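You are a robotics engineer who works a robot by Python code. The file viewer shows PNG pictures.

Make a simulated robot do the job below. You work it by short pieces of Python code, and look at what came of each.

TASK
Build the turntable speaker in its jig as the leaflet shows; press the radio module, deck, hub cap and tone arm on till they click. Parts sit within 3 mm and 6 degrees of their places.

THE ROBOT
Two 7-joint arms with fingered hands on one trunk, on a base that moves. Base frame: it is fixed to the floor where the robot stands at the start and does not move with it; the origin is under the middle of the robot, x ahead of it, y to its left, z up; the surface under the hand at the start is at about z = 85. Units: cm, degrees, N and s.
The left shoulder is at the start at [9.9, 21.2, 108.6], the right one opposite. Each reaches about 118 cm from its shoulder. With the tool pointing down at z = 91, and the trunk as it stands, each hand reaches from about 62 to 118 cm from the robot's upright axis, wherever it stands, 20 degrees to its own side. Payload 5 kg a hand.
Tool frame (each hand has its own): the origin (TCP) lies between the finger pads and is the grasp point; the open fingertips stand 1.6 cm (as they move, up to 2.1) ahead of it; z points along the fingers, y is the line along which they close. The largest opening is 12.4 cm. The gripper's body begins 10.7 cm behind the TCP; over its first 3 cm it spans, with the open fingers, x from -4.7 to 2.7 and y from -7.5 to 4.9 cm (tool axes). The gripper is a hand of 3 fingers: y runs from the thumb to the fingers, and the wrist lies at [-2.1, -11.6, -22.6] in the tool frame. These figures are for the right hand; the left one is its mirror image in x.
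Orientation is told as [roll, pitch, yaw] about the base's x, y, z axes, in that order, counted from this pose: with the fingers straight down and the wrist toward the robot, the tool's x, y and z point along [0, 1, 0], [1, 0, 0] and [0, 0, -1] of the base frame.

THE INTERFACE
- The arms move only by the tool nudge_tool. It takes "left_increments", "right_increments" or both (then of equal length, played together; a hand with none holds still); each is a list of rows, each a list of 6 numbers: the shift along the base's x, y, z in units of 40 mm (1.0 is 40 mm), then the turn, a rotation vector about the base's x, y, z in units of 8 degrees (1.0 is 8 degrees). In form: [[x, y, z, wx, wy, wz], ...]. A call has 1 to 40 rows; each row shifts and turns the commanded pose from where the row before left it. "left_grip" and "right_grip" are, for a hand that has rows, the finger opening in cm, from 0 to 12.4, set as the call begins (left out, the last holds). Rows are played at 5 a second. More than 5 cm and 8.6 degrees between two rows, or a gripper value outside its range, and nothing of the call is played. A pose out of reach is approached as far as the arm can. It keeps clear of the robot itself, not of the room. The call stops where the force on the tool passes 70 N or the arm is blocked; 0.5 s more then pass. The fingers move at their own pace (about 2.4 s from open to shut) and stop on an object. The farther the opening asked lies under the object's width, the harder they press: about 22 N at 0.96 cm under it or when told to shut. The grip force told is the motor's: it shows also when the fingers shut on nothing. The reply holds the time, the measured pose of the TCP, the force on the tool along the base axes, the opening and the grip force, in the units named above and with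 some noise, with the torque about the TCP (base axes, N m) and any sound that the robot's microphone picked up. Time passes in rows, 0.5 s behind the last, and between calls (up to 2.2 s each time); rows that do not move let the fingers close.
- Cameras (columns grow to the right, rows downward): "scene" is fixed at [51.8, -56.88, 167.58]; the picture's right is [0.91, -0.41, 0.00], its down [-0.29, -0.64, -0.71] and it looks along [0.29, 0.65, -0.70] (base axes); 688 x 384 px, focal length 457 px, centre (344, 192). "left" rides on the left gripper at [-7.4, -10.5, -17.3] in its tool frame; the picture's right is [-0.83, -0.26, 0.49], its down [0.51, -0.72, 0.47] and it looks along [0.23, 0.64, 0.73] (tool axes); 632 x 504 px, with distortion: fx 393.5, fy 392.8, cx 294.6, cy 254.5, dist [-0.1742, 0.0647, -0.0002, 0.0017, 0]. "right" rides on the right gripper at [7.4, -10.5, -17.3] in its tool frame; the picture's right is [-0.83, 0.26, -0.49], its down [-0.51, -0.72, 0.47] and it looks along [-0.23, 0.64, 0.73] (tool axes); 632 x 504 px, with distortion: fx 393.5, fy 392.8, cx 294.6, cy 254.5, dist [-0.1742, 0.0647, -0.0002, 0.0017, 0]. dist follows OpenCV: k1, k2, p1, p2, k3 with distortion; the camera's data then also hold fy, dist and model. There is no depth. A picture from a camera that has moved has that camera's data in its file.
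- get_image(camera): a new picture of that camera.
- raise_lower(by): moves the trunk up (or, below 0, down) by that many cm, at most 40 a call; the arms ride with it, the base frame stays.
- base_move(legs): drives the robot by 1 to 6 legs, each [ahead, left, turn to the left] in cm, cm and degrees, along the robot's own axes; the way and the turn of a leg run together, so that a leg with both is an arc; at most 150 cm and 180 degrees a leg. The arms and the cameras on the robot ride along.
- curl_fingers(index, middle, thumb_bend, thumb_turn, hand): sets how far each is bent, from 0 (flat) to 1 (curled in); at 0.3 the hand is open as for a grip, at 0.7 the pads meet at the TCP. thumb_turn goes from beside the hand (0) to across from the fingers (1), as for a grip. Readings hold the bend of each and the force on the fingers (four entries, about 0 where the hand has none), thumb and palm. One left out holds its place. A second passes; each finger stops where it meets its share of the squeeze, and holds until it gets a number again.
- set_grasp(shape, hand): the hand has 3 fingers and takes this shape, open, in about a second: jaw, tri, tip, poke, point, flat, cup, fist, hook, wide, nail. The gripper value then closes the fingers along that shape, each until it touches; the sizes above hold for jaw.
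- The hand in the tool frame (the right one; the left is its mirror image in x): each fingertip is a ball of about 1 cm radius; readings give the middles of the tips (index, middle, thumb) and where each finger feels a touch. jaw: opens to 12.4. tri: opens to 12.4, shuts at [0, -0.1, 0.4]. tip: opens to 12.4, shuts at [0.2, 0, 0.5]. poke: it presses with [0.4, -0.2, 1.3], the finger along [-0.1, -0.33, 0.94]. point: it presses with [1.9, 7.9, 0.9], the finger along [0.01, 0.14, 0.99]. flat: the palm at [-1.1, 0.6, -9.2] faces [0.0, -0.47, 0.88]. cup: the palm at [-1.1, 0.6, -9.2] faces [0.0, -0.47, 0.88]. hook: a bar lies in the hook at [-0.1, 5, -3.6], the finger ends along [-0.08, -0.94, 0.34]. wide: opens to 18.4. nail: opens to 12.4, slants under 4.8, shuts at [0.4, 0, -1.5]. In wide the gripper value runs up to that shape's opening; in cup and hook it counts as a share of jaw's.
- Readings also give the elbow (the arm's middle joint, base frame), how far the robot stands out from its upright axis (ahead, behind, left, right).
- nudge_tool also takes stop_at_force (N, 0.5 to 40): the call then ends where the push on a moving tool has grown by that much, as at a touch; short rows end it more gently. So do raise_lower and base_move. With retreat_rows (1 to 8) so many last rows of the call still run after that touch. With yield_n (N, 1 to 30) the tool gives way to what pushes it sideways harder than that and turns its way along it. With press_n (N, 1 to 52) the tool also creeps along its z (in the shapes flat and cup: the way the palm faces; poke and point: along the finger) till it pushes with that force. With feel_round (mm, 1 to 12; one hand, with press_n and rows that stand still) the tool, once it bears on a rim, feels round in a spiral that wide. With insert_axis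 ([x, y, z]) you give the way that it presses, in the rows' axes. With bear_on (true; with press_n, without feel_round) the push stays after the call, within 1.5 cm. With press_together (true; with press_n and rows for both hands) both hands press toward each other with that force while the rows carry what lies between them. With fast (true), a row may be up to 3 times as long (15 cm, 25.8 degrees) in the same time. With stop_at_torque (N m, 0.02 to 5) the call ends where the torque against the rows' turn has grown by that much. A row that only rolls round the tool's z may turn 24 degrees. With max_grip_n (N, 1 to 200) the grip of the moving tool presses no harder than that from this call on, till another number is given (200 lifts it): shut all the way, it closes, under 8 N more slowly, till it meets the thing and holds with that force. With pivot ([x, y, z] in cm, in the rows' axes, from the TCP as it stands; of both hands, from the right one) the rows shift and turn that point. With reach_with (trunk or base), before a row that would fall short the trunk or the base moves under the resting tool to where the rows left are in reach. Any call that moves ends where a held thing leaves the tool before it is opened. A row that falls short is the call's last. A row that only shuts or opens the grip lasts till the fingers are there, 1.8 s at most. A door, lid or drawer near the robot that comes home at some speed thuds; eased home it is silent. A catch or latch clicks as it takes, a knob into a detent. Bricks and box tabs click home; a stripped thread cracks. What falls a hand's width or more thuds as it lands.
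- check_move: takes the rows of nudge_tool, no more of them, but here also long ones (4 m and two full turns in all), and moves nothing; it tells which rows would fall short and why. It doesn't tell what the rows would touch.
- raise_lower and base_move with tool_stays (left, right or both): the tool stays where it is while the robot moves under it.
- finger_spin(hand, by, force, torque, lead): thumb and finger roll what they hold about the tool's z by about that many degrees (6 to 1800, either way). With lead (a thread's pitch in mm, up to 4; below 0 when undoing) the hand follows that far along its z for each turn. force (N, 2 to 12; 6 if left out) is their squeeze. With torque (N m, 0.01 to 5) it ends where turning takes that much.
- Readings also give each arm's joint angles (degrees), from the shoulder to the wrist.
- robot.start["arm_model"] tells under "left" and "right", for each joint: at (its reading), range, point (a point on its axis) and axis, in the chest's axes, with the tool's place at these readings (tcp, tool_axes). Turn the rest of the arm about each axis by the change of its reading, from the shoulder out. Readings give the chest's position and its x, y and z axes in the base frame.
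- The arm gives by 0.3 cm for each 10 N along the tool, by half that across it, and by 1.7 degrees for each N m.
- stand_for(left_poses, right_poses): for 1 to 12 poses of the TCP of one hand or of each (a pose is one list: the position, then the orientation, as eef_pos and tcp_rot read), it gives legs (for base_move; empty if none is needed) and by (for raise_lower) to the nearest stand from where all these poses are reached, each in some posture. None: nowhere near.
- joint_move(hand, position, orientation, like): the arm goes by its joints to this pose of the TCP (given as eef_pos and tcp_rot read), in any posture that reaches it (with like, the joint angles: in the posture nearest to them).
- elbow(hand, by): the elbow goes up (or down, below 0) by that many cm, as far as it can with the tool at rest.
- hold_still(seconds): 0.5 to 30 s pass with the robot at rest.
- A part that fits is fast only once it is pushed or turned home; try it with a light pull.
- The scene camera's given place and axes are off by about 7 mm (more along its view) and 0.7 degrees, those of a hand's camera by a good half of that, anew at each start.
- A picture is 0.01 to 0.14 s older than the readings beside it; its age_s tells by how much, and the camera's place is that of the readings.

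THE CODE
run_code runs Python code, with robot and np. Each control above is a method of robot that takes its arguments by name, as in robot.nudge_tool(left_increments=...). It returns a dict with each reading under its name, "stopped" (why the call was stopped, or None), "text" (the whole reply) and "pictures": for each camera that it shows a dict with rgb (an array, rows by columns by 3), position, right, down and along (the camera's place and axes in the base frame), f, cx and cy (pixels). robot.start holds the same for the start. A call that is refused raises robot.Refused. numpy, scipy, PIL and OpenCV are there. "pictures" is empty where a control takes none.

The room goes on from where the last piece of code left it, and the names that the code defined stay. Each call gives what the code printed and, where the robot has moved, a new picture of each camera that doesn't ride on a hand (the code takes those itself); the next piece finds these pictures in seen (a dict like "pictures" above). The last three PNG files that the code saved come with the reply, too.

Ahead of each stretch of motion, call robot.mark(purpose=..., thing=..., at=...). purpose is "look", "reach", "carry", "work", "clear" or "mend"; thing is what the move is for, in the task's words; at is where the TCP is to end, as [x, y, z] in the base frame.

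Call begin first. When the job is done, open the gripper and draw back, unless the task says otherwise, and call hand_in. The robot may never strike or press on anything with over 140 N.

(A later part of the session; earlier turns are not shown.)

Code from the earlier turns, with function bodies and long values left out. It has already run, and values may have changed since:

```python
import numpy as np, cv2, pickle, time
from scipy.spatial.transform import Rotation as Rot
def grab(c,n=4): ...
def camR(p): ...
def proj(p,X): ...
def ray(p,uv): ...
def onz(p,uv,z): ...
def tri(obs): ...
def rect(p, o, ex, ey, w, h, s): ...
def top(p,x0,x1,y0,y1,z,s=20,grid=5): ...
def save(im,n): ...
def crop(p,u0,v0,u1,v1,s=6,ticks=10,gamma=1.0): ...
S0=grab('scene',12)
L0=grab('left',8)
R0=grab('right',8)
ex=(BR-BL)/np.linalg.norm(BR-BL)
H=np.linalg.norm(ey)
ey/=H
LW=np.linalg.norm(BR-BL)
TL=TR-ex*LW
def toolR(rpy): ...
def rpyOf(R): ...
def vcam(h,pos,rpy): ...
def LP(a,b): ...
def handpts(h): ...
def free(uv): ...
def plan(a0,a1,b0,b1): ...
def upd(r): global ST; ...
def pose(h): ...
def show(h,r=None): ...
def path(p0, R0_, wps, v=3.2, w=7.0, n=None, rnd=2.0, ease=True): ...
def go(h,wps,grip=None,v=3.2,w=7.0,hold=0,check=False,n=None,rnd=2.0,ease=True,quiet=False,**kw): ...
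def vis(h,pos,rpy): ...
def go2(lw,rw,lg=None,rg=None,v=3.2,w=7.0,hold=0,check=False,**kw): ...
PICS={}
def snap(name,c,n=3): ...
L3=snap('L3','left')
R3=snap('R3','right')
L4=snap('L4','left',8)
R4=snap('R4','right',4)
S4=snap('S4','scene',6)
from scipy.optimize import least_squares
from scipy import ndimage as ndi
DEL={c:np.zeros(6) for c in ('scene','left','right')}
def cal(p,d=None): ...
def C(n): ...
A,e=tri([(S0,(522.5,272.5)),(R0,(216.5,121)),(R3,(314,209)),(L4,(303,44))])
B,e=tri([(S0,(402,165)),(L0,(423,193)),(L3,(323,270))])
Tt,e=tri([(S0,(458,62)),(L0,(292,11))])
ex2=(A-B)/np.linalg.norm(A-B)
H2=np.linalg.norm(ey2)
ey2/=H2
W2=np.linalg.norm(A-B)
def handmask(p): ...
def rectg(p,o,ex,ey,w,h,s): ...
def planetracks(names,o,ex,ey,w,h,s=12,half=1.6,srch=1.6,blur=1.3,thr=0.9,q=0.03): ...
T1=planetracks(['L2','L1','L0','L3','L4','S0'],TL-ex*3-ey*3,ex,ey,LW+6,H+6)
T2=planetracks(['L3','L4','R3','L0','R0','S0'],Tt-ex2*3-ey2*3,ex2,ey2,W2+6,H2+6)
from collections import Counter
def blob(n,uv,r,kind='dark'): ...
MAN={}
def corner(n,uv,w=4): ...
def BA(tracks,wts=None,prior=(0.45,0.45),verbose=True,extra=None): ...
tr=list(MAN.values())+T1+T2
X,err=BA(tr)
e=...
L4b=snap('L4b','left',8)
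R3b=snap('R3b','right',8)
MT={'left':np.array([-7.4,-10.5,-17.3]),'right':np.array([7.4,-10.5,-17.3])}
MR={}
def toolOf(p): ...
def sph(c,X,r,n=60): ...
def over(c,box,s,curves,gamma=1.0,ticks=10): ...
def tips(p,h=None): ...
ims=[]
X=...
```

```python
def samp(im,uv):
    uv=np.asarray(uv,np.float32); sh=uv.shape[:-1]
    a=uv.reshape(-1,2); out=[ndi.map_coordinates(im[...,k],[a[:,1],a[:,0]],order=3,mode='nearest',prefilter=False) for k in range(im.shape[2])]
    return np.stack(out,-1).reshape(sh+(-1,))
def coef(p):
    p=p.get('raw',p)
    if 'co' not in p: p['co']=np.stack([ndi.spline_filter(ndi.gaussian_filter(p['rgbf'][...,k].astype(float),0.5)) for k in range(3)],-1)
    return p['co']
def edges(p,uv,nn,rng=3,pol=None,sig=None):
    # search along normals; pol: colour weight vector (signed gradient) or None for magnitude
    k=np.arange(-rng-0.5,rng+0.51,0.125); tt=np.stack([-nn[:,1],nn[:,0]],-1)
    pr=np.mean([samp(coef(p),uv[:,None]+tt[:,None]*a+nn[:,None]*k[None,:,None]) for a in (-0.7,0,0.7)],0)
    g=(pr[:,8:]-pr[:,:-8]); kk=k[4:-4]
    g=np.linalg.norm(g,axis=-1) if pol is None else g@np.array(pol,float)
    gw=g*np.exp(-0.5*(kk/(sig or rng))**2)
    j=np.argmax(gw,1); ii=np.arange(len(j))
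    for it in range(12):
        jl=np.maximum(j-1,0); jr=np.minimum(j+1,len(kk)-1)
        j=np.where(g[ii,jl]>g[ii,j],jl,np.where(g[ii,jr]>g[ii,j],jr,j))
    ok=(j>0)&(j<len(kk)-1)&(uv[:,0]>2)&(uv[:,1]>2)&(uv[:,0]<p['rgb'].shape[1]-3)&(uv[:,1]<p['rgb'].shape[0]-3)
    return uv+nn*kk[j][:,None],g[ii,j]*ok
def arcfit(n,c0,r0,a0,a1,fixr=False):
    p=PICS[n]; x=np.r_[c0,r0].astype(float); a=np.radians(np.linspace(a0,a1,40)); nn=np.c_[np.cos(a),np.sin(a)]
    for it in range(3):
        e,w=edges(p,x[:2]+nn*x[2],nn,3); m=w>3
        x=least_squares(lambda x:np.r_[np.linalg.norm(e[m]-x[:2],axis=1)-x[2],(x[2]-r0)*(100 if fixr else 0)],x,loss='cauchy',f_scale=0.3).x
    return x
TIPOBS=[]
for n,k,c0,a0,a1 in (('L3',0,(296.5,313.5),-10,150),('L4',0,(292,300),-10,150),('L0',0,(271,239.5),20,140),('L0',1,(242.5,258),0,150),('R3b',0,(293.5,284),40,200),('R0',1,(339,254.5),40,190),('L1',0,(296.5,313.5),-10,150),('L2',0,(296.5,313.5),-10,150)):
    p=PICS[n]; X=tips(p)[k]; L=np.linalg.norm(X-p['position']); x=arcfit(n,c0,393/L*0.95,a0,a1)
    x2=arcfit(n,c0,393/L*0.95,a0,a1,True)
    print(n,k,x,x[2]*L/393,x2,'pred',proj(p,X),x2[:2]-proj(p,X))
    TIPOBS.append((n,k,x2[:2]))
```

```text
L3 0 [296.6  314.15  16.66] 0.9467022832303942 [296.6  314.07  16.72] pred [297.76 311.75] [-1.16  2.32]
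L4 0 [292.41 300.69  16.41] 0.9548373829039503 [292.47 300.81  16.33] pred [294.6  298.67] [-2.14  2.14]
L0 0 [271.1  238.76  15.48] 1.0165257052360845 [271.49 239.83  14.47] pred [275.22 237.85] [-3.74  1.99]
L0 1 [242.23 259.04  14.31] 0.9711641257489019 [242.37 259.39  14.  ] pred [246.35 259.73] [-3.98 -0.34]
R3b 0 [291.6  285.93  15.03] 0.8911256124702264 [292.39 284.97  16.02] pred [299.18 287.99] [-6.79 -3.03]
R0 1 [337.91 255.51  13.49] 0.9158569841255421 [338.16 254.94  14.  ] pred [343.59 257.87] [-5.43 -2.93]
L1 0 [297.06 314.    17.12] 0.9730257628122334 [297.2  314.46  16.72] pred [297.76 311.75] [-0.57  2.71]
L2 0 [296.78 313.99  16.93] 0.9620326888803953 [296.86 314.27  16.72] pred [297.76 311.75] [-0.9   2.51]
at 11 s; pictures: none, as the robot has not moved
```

```python
MRs=np.array([[-0.83,-0.2623,0.4923],[0.5074,-0.7217,0.4709],[0.2318,0.6406,0.7321]]); U,S_,Vt=np.linalg.svd(MRs); MR['left']=U@Vt
MR['right']=np.diag([-1,1,1])@MR['left']@np.diag([-1,1,1]); print(np.round(MR['right'],4))
PD={}
MODE=[0.5]
def basetool(p):
    p=p.get('raw',p); h=p['name']
    t1,R1=toolOf(p); t0=np.array(p['st'][h+'_eef_pos']); R0_=toolR(p['st'][h+'_tcp_rot']); a=MODE[0]
    return t0+(t1-t0)*a, Rot.from_rotvec(a*Rot.from_matrix(R1@R0_.T).as_rotvec()).as_matrix()@R0_
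def cal(p,d=None,pd=None):
    src=p.get('raw',p); h=src['name']; d=DEL[h] if d is None else d
    q=dict(src); q['raw']=src
    if h=='scene': R=camR(src); pos=np.asarray(src['position'])
    else:
        t,Rt=basetool(src)
        if pd is not None: t=t+pd[:3]; Rt=Rot.from_rotvec(np.radians(pd[3:])).as_matrix()@Rt
        q['tool']=(t,Rt); R=MR[h]@Rt.T; pos=t+Rt@MT[h]
    q['position']=pos+R.T@d[:3]
    q['right'],q['down'],q['along']=Rot.from_rotvec(np.radians(d[3:])).as_matrix()@R
    return q
def C(n): return cal(PICS[n],None,PD.get(n))
def BA(tracks,flat=(),verbose=True,sp=0.07,sr=0.08,ztab=None):
    cams=['scene','left','right']
    X0=np.array([tri([(C(n),uv) for n,uv in t.items()])[0] for t in tracks])
    names=sorted({n for t in tracks for n in t}); hn=[n for n in names if PICS[n]['name']!='scene']
    idx={n:[i for i,t in enumerate(tracks) if n in t] for n in names}
    obs={n:np.array([tracks[i][n] for i in idx[n]]) for n in names}
    cd={n:(ray(PICS[n],obs[n])@camR(PICS[n]).T) for n in names}
    def pts(cs):
        A=np.zeros((len(tracks),3,3)); b=np.zeros((len(tracks),3))
        for n in names:
            d=cd[n]@camR(cs[n]); w=1/np.sum((X0[idx[n]]-cs[n]['position'])**2,1)
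            M=(np.eye(3)-d[:,:,None]*d[:,None,:])*w[:,None,None]; A[idx[n]]+=M; b[idx[n]]+=M@cs[n]['position']
        return np.linalg.solve(A,b[...,None])[...,0]
    def res(x,full=False):
        D={c:x[6*i:6*i+6] for i,c in enumerate(cams)}; pd={n:x[18+6*i:24+6*i] for i,n in enumerate(hn)}
        cs={n:cal(PICS[n],D[PICS[n]['name']],pd.get(n)) for n in names}
        X=pts(cs); rs={n:proj(cs[n],X[idx[n]])-obs[n] for n in names}
        tp=[]
        for n,k,uv in TIPOBS:
            c=cal(PICS[n],D[PICS[n]['name']]); t,R=c['tool']; tp.append(proj(c,t+R@np.array(c['st'][c['name']+'_fingertips'][k]))-uv)
        if full: return X,rs,np.array(tp)
        r=np.concatenate([rs[n].ravel() for n in names])/0.3
        r=np.sign(r)*np.sqrt(2*np.log1p(r*r/2))
        fl=(X[list(flat),2]-(X[list(flat),2].mean() if ztab is None else ztab))/0.08 if len(flat) else []
        return np.r_[r,x[:3]/0.6,x[3:6]/0.6,x[6:18]/0.3,(x[18:].reshape(-1,6)/np.r_[[sp]*3,[sr]*3]).ravel(),np.ravel(tp)/1.5,fl]
    r=least_squares(res,np.concatenate([DEL[c] for c in cams]+[PD.get(n,np.zeros(6)) for n in hn]))
    for i,c in enumerate(cams): DEL[c]=r.x[6*i:6*i+6]
    for i,n in enumerate(hn): PD[n]=r.x[18+6*i:24+6*i]
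    X,rs,tp=res(r.x,True)
    sd=np.sqrt(np.diag(np.linalg.inv(r.jac.T@r.jac)))
    print('cost',r.cost)
    if verbose:
        for i,c in enumerate(cams): print(c,DEL[c],sd[6*i:6*i+6])
        for n in names: print(n,len(idx[n]),'med',np.median(np.linalg.norm(rs[n],axis=1)).round(2),PD.get(n))
        print('tips',tp.round(1).tolist())
    err=np.zeros(len(tracks))
    for n in names: err[idx[n]]=np.maximum(err[idx[n]],np.linalg.norm(rs[n],axis=1))
    return X,err
TIPOBS=[t for t in TIPOBS if t[0] not in('L1','L2')]
flat=[i for i,k in enumerate(MAN) if k.startswith('mat')]
for m in (0,1,0.5):
    MODE[0]=m; print('mode',m)
    for c in DEL: DEL[c]=np.zeros(6)
    PD.clear()
    X,err=BA(tr,flat)
    print([ (k,x.round(2).tolist()) for k,x in zip(MAN,X) if k in('matA','matB','matD','shaft')])
```

```text
[[-0.83  0.26 -0.49]
 [-0.51 -0.72  0.47]
 [-0.23  0.64  0.73]]
mode 0
cost 46.646379991924896
scene [ 0.13 -0.25  0.56  0.31  0.73 -0.43] [0.27 0.22 0.17 0.1  0.14 0.1 ]
left [ 0.06 -0.04  0.47 -0.06 -0.24 -0.5 ] [0.05 0.06 0.15 0.11 0.09 0.08]
right [ 0.28  0.19 -0.41  0.   -0.19  0.54] [0.08 0.08 0.16 0.13 0.13 0.09]
L0 76 med 0.08 [-0.   -0.04 -0.01  0.01  0.04 -0.03]
L1 15 med 0.01 [ 0.02 -0.02 -0.02  0.    0.    0.  ]
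L2 34 med 0.05 [-0.01  0.05  0.01  0.01 -0.01  0.01]
L3 25 med 0.08 [ 0.03 -0.01 -0.04 -0.01  0.01  0.01]
L4 27 med 0.05 [-0.05  0.03  0.03 -0.01 -0.02 -0.01]
R0 21 med 0.09 [ 0.04  0.    0.04  0.05 -0.04  0.03]
R3 28 med 0.04 [-0.04 -0.03 -0.01 -0.09  0.01 -0.  ]
S0 102 med 0.08 None
S4 2 med 0.23 None
tips [[-1.1, -0.2], [-0.3, -0.4], [0.5, -1.4], [0.5, 1.6], [0.4, -0.4], [-0.8, 0.8]]
[('matA', [70.01, 3.64, 85.18]), ('matB', [100.48, 21.05, 85.3]), ('matD', [73.02, -16.87, 85.05]), ('shaft', [95.17, 6.55, 88.23])]
mode 1
cost 53.59583741701996
scene [ 0.2  -0.27  0.69  0.28  0.8  -0.42] [0.27 0.22 0.17 0.1  0.14 0.1 ]
left [ 0.11 -0.09  0.23  0.06 -0.22 -0.51] [0.06 0.06 0.15 0.11 0.1  0.08]
right [ 0.35  0.17 -0.41 -0.01 -0.09  0.55] [0.09 0.08 0.16 0.13 0.13 0.09]
L0 76 med 0.08 [-0.07 -0.04  0.    0.05  0.06 -0.  ]
L1 15 med 0.02 [ 0.07 -0.01  0.02 -0.01 -0.    0.01]
L2 34 med 0.05 [-0.02  0.01 -0.12  0.02  0.01  0.01]
L3 25 med 0.09 [ 0.05  0.03  0.01 -0.04 -0.03  0.  ]
L4 27 med 0.04 [-0.07  0.01  0.03 -0.02  0.   -0.04]
R0 21 med 0.09 [-0.01  0.04  0.01  0.09  0.02  0.07]
R3 28 med 0.04 [ 0.05 -0.05  0.05 -0.09 -0.06 -0.04]
S0 102 med 0.08 None
S4 2 med 0.21 None
tips [[-1.7, -0.8], [-0.8, -0.8], [0.3, -1.2], [0.5, 1.5], [-0.0, -0.0], [-1.1, 1.2]]
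[('matA', [69.98, 3.62, 85.39]), ('matB', [100.35, 21.02, 85.5]), ('matD', [72.96, -16.82, 85.25]), ('shaft', [95.07, 6.56, 88.42])]
mode 0.5
cost 47.90046589271563
scene [ 0.17 -0.26  0.63  0.29  0.77 -0.42] [0.27 0.22 0.17 0.1  0.14 0.1 ]
left [ 0.09 -0.07  0.35  0.   -0.23 -0.51] [0.06 0.06 0.15 0.11 0.1  0.08]
right [ 0.32  0.18 -0.41 -0.01 -0.14  0.54] [0.08 0.08 0.16 0.13 0.13 0.09]
L0 76 med 0.07 [-0.04 -0.04 -0.    0.03  0.05 -0.02]
L1 15 med 0.01 [ 0.04 -0.01 -0.   -0.    0.    0.01]
L2 34 med 0.05 [-0.01  0.03 -0.06  0.02  0.    0.01]
L3 25 med 0.09 [ 0.04  0.01 -0.01 -0.03 -0.01  0.01]
L4 27 med 0.04 [-0.06  0.02  0.03 -0.02 -0.01 -0.03]
R0 21 med 0.09 [ 0.02  0.02  0.03  0.07 -0.01  0.05]
R3 28 med 0.05 [ 0.   -0.04  0.02 -0.09 -0.02 -0.02]
S0 102 med 0.08 None
S4 2 med 0.22 None
tips [[-1.4, -0.5], [-0.6, -0.6], [0.4, -1.3], [0.5, 1.6], [0.2, -0.2], [-0.9, 1.0]]
[('matA', [69.99, 3.63, 85.29]), ('matB', [100.41, 21.03, 85.4]), ('matD', [72.99, -16.85, 85.15]), ('shaft', [95.12, 6.55, 88.33])]
at 11 s; pictures: none, as the robot has not moved
```

```python
MODE[0]=0; PD.clear()
X,err=BA(tr,flat,sp=0.035,sr=0.05)
for k,x,e in zip(MAN,X,err): print(k,x,round(e,2))
save(np.hstack([crop(L4b,280,130,400,270,7,10,0.6),crop(R3b,45,105,175,245,7,10,0.6)]),'a.png')
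save(np.hstack([crop(R0,0,75,125,275,6,10,0.7),crop(S4,315,205,440,405,6,10,0.7)]),'b.png')
save(np.hstack([crop(S0,385,215,445,275,12,10,0.6),crop(L0,580,110,640,170,12,10,0.6)]),'c.png')
```

```text
cost 52.424799196248756
scene [ 0.13 -0.2   0.6   0.28  0.74 -0.44] [0.26 0.2  0.14 0.09 0.13 0.08]
left [ 0.07 -0.03  0.44 -0.09 -0.26 -0.53] [0.05 0.05 0.11 0.08 0.07 0.06]
right [ 0.29  0.21 -0.43 -0.03 -0.18  0.52] [0.08 0.07 0.13 0.11 0.11 0.07]
L0 76 med 0.09 [ 0.   -0.03 -0.01  0.01  0.03 -0.03]
L1 15 med 0.01 [ 0.01 -0.   -0.   -0.    0.    0.  ]
L2 34 med 0.06 [-0.    0.04  0.01  0.   -0.01  0.01]
L3 25 med 0.08 [ 0.02 -0.01 -0.03 -0.01 -0.    0.01]
L4 27 med 0.05 [-0.04  0.03  0.02  0.   -0.02 -0.  ]
R0 21 med 0.1 [ 0.03  0.01  0.03  0.04 -0.04  0.01]
R3 28 med 0.05 [-0.03 -0.03 -0.02 -0.06  0.02  0.  ]
S0 102 med 0.08 None
S4 2 med 0.21 None
tips [[-1.3, -0.2], [-0.4, -0.3], [0.4, -1.2], [0.4, 1.7], [0.4, -0.6], [-0.8, 0.7]]
label [86.42 15.3  86.37] 0.16
plat [74.9  10.89 86.43] 0.09
led [89.11  7.54 86.37] 1.42
deckc [ 94.43 -17.32  86.2 ] 0.15
deckk [ 92.28 -22.91  86.65] 0.18
scrFR [85.52 -9.89 85.84] 0.24
scrNL [70.19 -0.84 85.81] 0.01
matA [70.01  3.63 85.22] 0.4
matB [100.45  21.02  85.34] 0.4
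matC [82.64 18.32 85.17] 0.49
matD [ 73.   -16.87  85.05] 0.15
matE [ 87.51 -14.58  85.12] 0.36
shaft [95.14  6.53 88.28] 0.07
at 11 s; pictures: a.png, b.png, c.png
```

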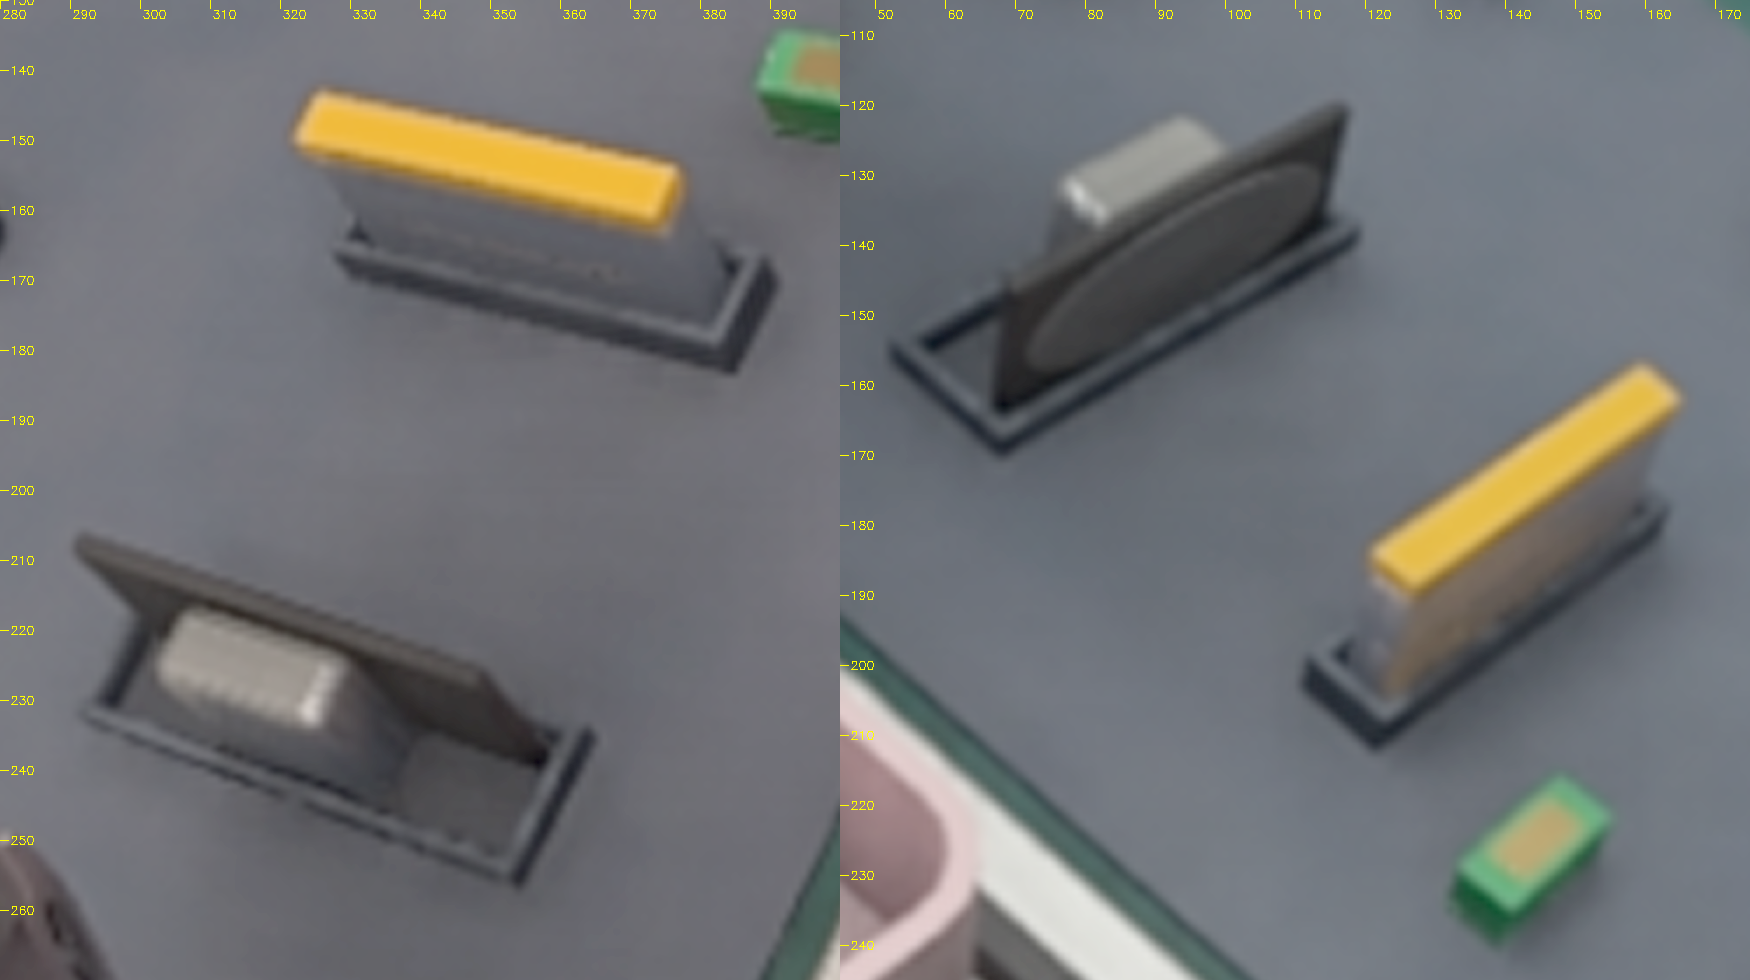

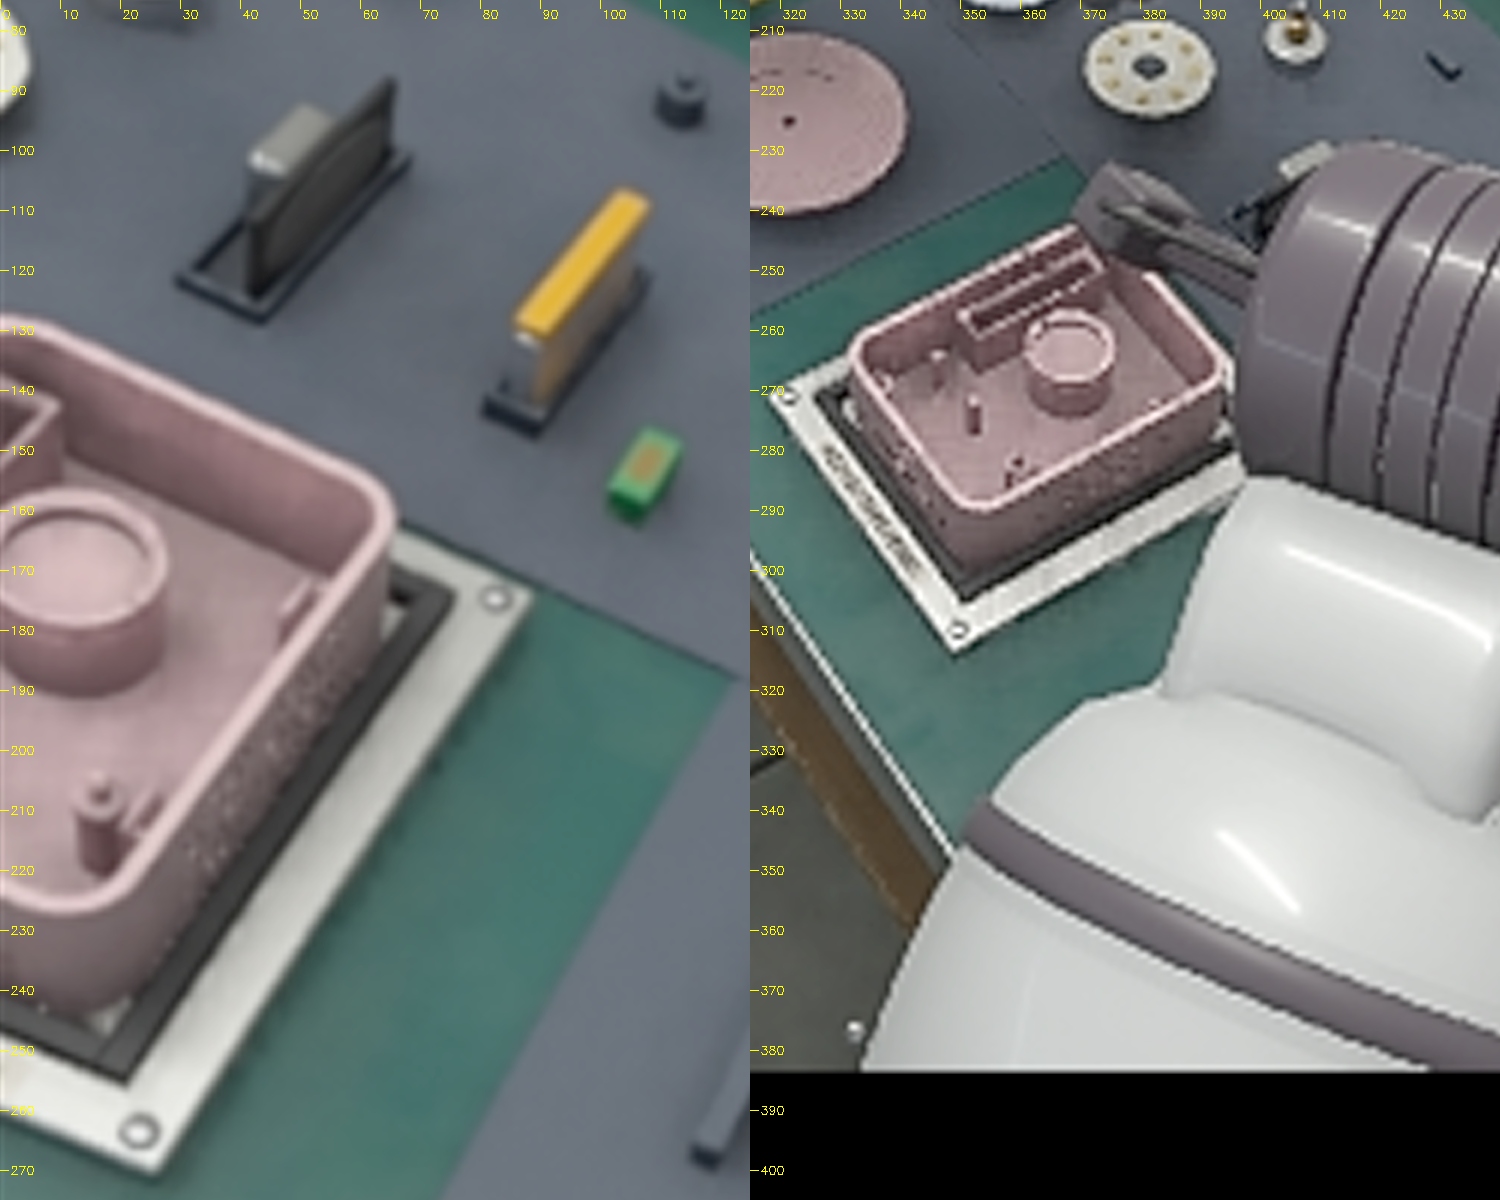

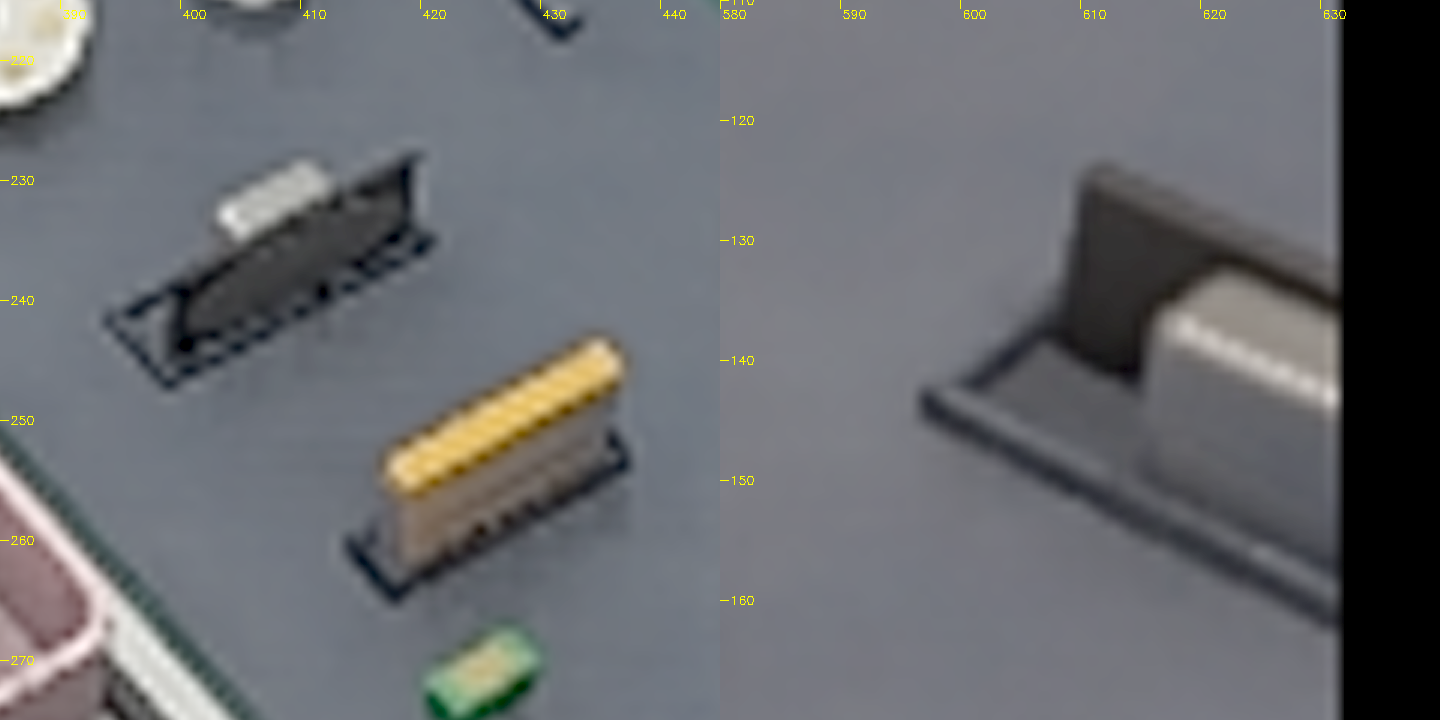

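```python
PD['L4b']=PD['L4']; PD['R3b']=np.zeros(6)
def T(**o):
    X,e=tri([(C(n),uv) for n,uv in o.items()]); return X,np.abs(e).max()
def pt(name,**o):
    X,e=T(**o); print(name,X,'e',e); return X
pt('bat far-left',L4b=(321.5,150.5),R3b=(159.5,156.6),R0=(104.5,106))
pt('bat far-right',L4b=(325.5,142.5),R3b=(165.3,161.8),R0=(108.5,109))
pt('bat near-left',L4b=(374,161.5),R3b=(120.3,183.5),R0=(85.5,128))
pt('bat near-right',L4b=(377.8,154),R3b=(127,188.5),R0=(90.5,130.5))
pt('spk far top',L4b=(291,207.5),R3b=(116.8,120),R0=(65.5,88.5),L0=(611,124))
pt('spk near top',L4b=(348.5,226.5),R3b=(68.8,145.3),R0=(42,112))
pt('mag far-left',L4b=(302,225.5),R3b=(93.5,121),R0=(51,92))
pt('mag near-left',L4b=(325,233.5),R3b=(76,131),R0=(41,101))
pt('spk stand near-right base',L4b=(365,235.7),R3b=(68.2,170.3),R0=(43.5,129))
pt('cup',L4b=(489.6,239),R0=(12,168),S4=(368.2,262.7))
pt('pocket far-right',L4b=(434,252.5),R0=(10.3,142.3),S4=(374,249.3))
pt('pocket near-right',L4b=(518.3,281),S4=(352.5,261.5))
pt('pocket near-left',L4b=(511.5,299.5),S4=(349.6,257.3))
pt('pin R',L4b=(571,217),R0=(16.7,205))
pt('post R',L4b=(570,221),R0=(16.3,208.5))
pt('post mid',L4b=(552,262),S4=(352.3,271.8))
pt('guide far',L4b=(486.3,181.5),R0=(52,171.5))
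pt('guide far2',L4b=(501.5,184),R0=(46.5,178))
```

```text
bat far-left [95.3  -5.96 88.11] e 0.9
bat far-right [95.29 -6.7  88.18] e 0.5
bat near-left [90.17 -6.7  88.19] e 0.3
bat near-right [90.28 -7.4  88.21] e 0.6
spk far top [94.68 -0.37 87.78] e 0.7
spk near top [89.02 -1.18 87.81] e 0.9
mag far-left [92.8   0.5  87.62] e 0.6
mag near-left [90.6   0.16 87.62] e 0.7
spk stand near-right base [88.79 -1.68 85.22] e 0.7
cup [79.44 -4.74 88.45] e 0.4
pocket far-right [82.1  -2.25 88.58] e 1.3
pocket near-right [76.57 -3.08 88.48] e 0.5
pocket near-left [76.4  -1.86 88.55] e 0.1
pin R [75.84 -8.22 88.6 ] e 0.4
post R [75.79 -8.21 88.02] e 0.0
post mid [75.5  -5.23 88.11] e 0.1
guide far [81.56 -8.25 88.74] e 0.6
guide far2 [80.5  -8.41 88.8 ] e 0.4
at 11 s; pictures: none, as the robot has not moved
```

```python
def seg(a,b,n=12,m=0.12):
    t=np.linspace(m,1-m,n)[:,None]; return np.array(a,float)*(1-t)+np.array(b,float)*t
def circ(c,r,a0=0,a1=360,n=48):
    t=np.radians(np.linspace(a0,a1,n)); return np.array(c,float)+r*np.c_[np.cos(t),np.sin(t),0*t]
def rrect(lx,ly,r,z,c=(0,0)):
    out=[]
    cs=[(1,1),(-1,1),(-1,-1),(1,-1)]
    arcs=[circ((c[0]+sx*(lx/2-r),c[1]+sy*(ly/2-r),z),r,90*i,90*i+90,7) for i,(sx,sy) in enumerate(cs)]
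    for i in range(4):
        out.append(arcs[i]); out.append(seg(arcs[i][-1],arcs[(i+1)%4][0],16,0.03))
    return np.vstack(out)
def rectc(x0,x1,y0,y1,z,m=0.12,n=12):
    P_=[(x1,y0,z),(x1,y1,z),(x0,y1,z),(x0,y0,z)]   # far, left, near, right
    return [seg(P_[i],P_[(i+1)%4],n,m) for i in range(4)]
def boxw(x0,x1,y0,y1,z0,z1):
    return rectc(x0,x1,y0,y1,z0,0,2)+rectc(x0,x1,y0,y1,z1,0,2)+[seg((x,y,z0),(x,y,z1),2,0) for x in (x0,x1) for y in (y0,y1)]
def Rz(a): return Rot.from_euler('z',a,degrees=True).as_matrix()
def W(F,X): return np.asarray(X,float)@Rz(F[2]).T+[F[0],F[1],0]
def Wi(F,X): return (np.asarray(X,float)-[F[0],F[1],0])@Rz(F[2])
def fit(model,x0,views,fix=(),rngs=(3,2,1.5,1.2),minw=5,prior=None,verbose=True):
    x=dict(x0); keys=[k for k in x if k not in fix]; cs={n:(C(n)) for n in views}
    for rng in rngs:
        data=[]
        for n in views:
            for j,item in enumerate(model(x,n)):
                cv,pol=item if isinstance(item,tuple) else (item,None)
                uv=proj(cs[n],cv); t=np.gradient(uv,axis=0); t/=np.linalg.norm(t,axis=1,keepdims=True)+1e-9; nn=np.c_[-t[:,1],t[:,0]]
                e,w=edges(PICS[n],uv,nn,rng,pol); m=w>minw
                data.append((n,j,m,e[m],nn[m],np.minimum(w[m]/20,1)**0.5))
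        def res(v):
            y=dict(x); y.update(zip(keys,v)); M={n:[i[0] if isinstance(i,tuple) else i for i in model(y,n)] for n in views}
            r=[np.sum((proj(cs[n],M[n][j][m])-e)*nn,1)*w for n,j,m,e,nn,w in data if m.any()]
            pr=[(y[k]-x0[k])/(prior or {}).get(k,3.0)*0.3 for k in keys]
            return np.r_[np.concatenate(r),pr]
        r=least_squares(res,[x[k] for k in keys],loss='cauchy',f_scale=0.35); x.update(zip(keys,r.x))
    if verbose: print({k:round(float(v),3) for k,v in x.items()},'med',np.median(np.abs(r.fun)).round(2),len(r.fun))
    return x
def viewfit(model,x,views,s=None,pad=12,size=600,gamma=0.7,extra=None):
    ims=[]
    for n in views:
        c=C(n); cv=[i[0] if isinstance(i,tuple) else i for i in model(x,n)]
        uv=proj(c,np.vstack(cv)); ce=(uv.max(0)+uv.min(0))/2; hw=(uv.max(0)-uv.min(0)).max()/2+pad
        box=np.r_[ce-hw,ce+hw]; sc=size/(2*hw)
        im=over(c,box,sc,[(k,(255,0,0)) for k in cv]+[(k,(0,255,255)) for k in (extra or [])],gamma)
        o=np.zeros((size,size,3),np.uint8); o[:im.shape[0],:im.shape[1]]=im[:size,:size]; ims.append(o)
    return np.hstack(ims)
OUT=(-1/3,-1/3,-1/3); INN=(1/3,1/3,1/3)
# curves counter-clockwise from above: image normal points outward
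def mrim(x,n):
    F=(x['x'],x['y'],x['a'])
    return [(W(F,rrect(x['lx'],x['ly'],x['r'],x['z'])),OUT),(W(F,rrect(x['lx']-2*x['t'],x['ly']-2*x['t'],x['r']-x['t'],x['z'])),INN)]
print(T(L4b=(468,161),R0=(66,163)))
rim=fit(mrim,dict(x=78.1,y=-5.15,a=7.5,z=89.3,lx=11.2,ly=8.4,r=1.2,t=0.3),['L4b','R0','S4','R3b'],rngs=(6,4,3,2,1.5,1.2))
save(viewfit(mrim,rim,['L4b','R0','S4']),'a.png')
YEL=(-.5,-.3,.8)
def mbat(x,n):
    F=(x['x'],x['y'],x['a'])
    return [(W(F,c),YEL) for c in rectc(-x['l']/2,x['l']/2,-x['t']/2,x['t']/2,x['z'])]
bat=fit(mbat,dict(x=92.76,y=-6.7,a=8,z=88.2,l=5.1,t=0.72),['L4b','R0','S0','R3b'])
save(viewfit(mbat,bat,['L4b','R3b','S0']),'b.png')
```

```text
(array([83.2 , -8.89, 89.3 ]), np.float64(0.2))
{'x': 77.852, 'y': -5.357, 'a': 8.53, 'z': 89.4, 'lx': 11.175, 'ly': 8.582, 'r': 1.287, 't': 0.316} med 0.09 485
{'x': 92.758, 'y': -6.678, 'a': 8.474, 'z': 88.082, 'l': 5.106, 't': 0.755} med 0.18 198
at 11 s; pictures: a.png, b.png
```

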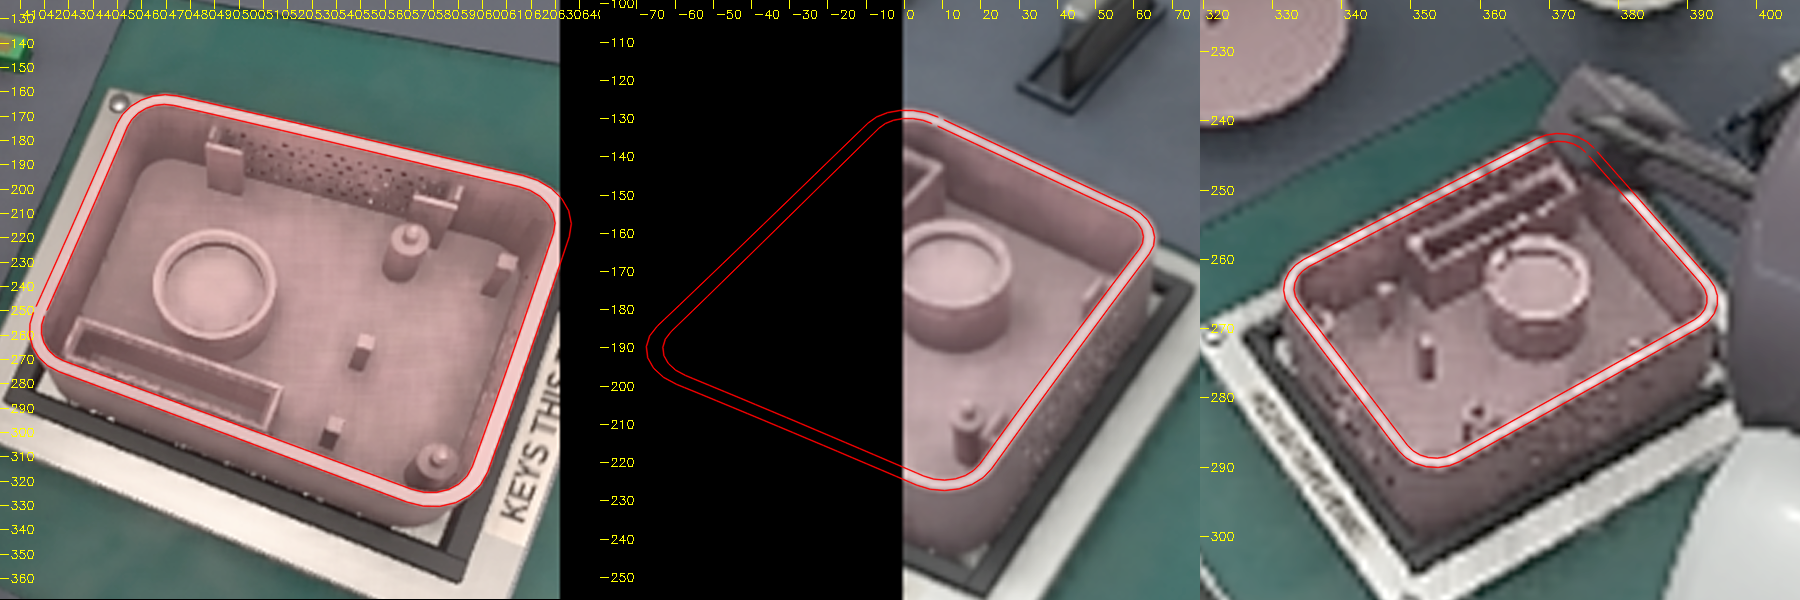

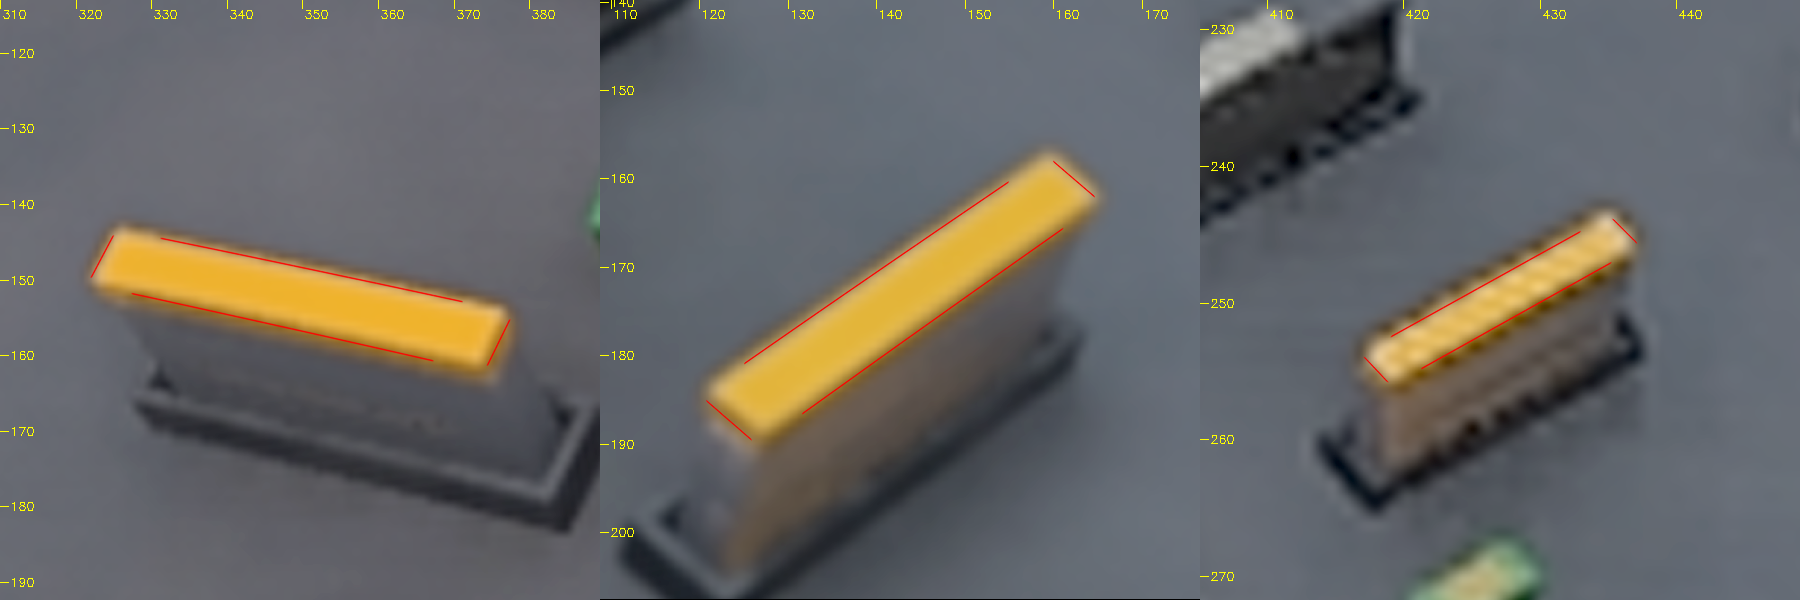

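```python
CF=(rim['x'],rim['y'],rim['a'])
def topF(c,F,x0,x1,y0,y1,z,s=80,grid=1,gamma=0.8):
    R=Rz(F[2]); im=rect(c,W(F,[x1,y1,z]),-R[:,1],-R[:,0],y1-y0,x1-x0,s)
    im=(255*(im/255.)**gamma).astype(np.uint8); ov=im.copy()
    for x in np.arange(np.ceil(x0/grid)*grid,x1+1e-6,grid):
        r=int(round((x1-x)*s)); cv2.line(ov,(0,r),(im.shape[1],r),(0,255,255),1)
        for I in (im,ov): cv2.putText(I,'%g'%x,(2,r-2),0,0.45,(255,255,0),1)
    for y in np.arange(np.ceil(y0/grid)*grid,y1+1e-6,grid):
        c_=int(round((y1-y)*s)); cv2.line(ov,(c_,0),(c_,im.shape[0]),(0,255,255),1)
        for I in (im,ov): cv2.putText(I,'%g'%y,(c_+2,12),0,0.45,(255,255,0),1)
    return cv2.addWeighted(im,0.75,ov,0.25,0)
def mcup(x,n):
    return [(W(CF,circ((x['x'],x['y'],x['z']),x['ro'])),OUT),(W(CF,circ((x['x'],x['y'],x['z']),x['ri'])),INN)]
cup=fit(mcup,dict(x=1.66,y=0.37,z=88.45,ro=1.6,ri=1.35),['L4b','R0','S4'])
def mpock(x,n):
    return [(W(CF,c),OUT) for c in rectc(x['x0'],x['x1'],x['y0'],x['y1'],x['z'])]
pock=fit(mpock,dict(x0=-0.93,x1=4.66,y0=2.44,y1=3.68,z=88.52),['L4b','R0','S4'],rngs=(1.5,1.2,1))
save(np.hstack([topF(C('L4b'),CF,-6,6,-5,5,88.55,90),topF(C('R0'),CF,-6,6,-5,5,88.55,90)]),'a.png')
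# floor height from vertical edges
def zof(n,uv,xy):
    c=C(n); zs=np.arange(84,92,0.01); d=np.linalg.norm(proj(c,np.c_[np.full(len(zs),xy[0]),np.full(len(zs),xy[1]),zs])-uv,axis=1); return round(zs[d.argmin()],2),round(d.min(),2)
g1=onz(C('L4b'),(501.3,184.3),88.77); print(Wi(CF,g1),zof('L4b',(501.3,202.5),g1))
g2=onz(C('L4b'),(486.2,182),88.77); print(Wi(CF,g2),zof('L4b',(487,199.3),g2))
for uv in [(488.3,173.5),(571.5,203),(589.5,207.5),(591.8,198.5)]: print(uv,Wi(CF,onz(C('L4b'),uv,88.77)))
for uv,z in [((571,217),88.6),((570,221),88.05),((582.5,310),88.6),((581.3,312.3),88.05),((552,262),88.05),((539.5,296.3),88.05),((610.3,229.3),88.05)]: print(uv,Wi(CF,onz(C('L4b'),uv,z)))
def mspk(x,n):
    F=(x['x'],x['y'],x['a']); l=x['l']/2; t=x['t']; z=x['z']; m=x['ml']/2; zm=x['zm']; d=x['d']
    o=[]
    if n[0]=='L': o=[(seg((-l,0,z),(l,0,z)),None),(seg((l,t,z),(l,t,z-2)),None),(seg((-l,0,z),(-l,0,z-1.5)),None),(seg((-m,d,zm),(m,d,zm)),None),(seg((m,t,zm),(m,d,zm),6),None)]
    else: o=[(seg((m+.5,t,z),(l,t,z)),None),(seg((l,0,z),(l,0,z-1.5)),None),(seg((-l,t,z-.8),(-l,t,z-2)),None),(seg((-m,d,zm),(m,d,zm)),None),(seg((m,t+.2,zm),(m,d,zm),6),None),(seg((-m+.2,t,z),(m-.2,t,z)),None),(seg((-m,d,zm-.2),(-m,d,zm-1),6),None)]
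    return [(W(F,c),p) for c,p in o]
spk=fit(mspk,dict(x=91.87,y=-0.88,a=8.3,l=5.7,t=0.2,z=87.8,ml=2.2,zm=87.6,d=1.2),['L4b','R3b','R0','S0'],rngs=(2,1.5,1.2))
def mspkall(x,n):
    F=(x['x'],x['y'],x['a']); return [W(F,c) for c in boxw(-x['l']/2,x['l']/2,0,x['t'],85.15,x['z'])+boxw(-x['ml']/2,x['ml']/2,x['t'],x['d'],85.15,x['zm'])]
save(viewfit(mspkall,spk,['L4b','R3b','R0'],gamma=0.5),'b.png')
```

```text
{'x': 1.687, 'y': 0.362, 'z': 88.466, 'ro': 1.56, 'ri': 1.221} med 0.17 233
{'x0': -0.886, 'x1': 4.674, 'y0': 2.43, 'y1': 3.679, 'z': 88.551} med 0.12 110
[ 2.2  -3.43 88.77] (np.float64(86.08), np.float64(0.1))
[ 3.19 -3.32 88.77] (np.float64(86.22), np.float64(0.28))
(488.3, 173.5) [ 3.27 -3.98 88.77]
(571.5, 203) [-2.2  -3.36 88.77]
(589.5, 207.5) [-3.23 -3.36 88.77]
(591.8, 198.5) [-3.19 -3.99 88.77]
(571, 217) [-2.44 -2.51 88.6 ]
(570, 221) [-2.47 -2.5  88.05]
(582.5, 310) [-4.7   2.83 88.6 ]
(581.3, 312.3) [-4.73  2.83 88.05]
(552, 262) [-2.29  0.45 88.05]
(539.5, 296.3) [-2.32  2.77 88.05]
(610.3, 229.3) [-4.72 -2.67 88.05]
{'x': 91.927, 'y': -0.884, 'a': 8.415, 'l': 5.662, 't': 0.272, 'z': 87.817, 'ml': 2.184, 'zm': 87.545, 'd': 1.284} med 0.13 273
at 11 s; pictures: a.png, b.png
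```

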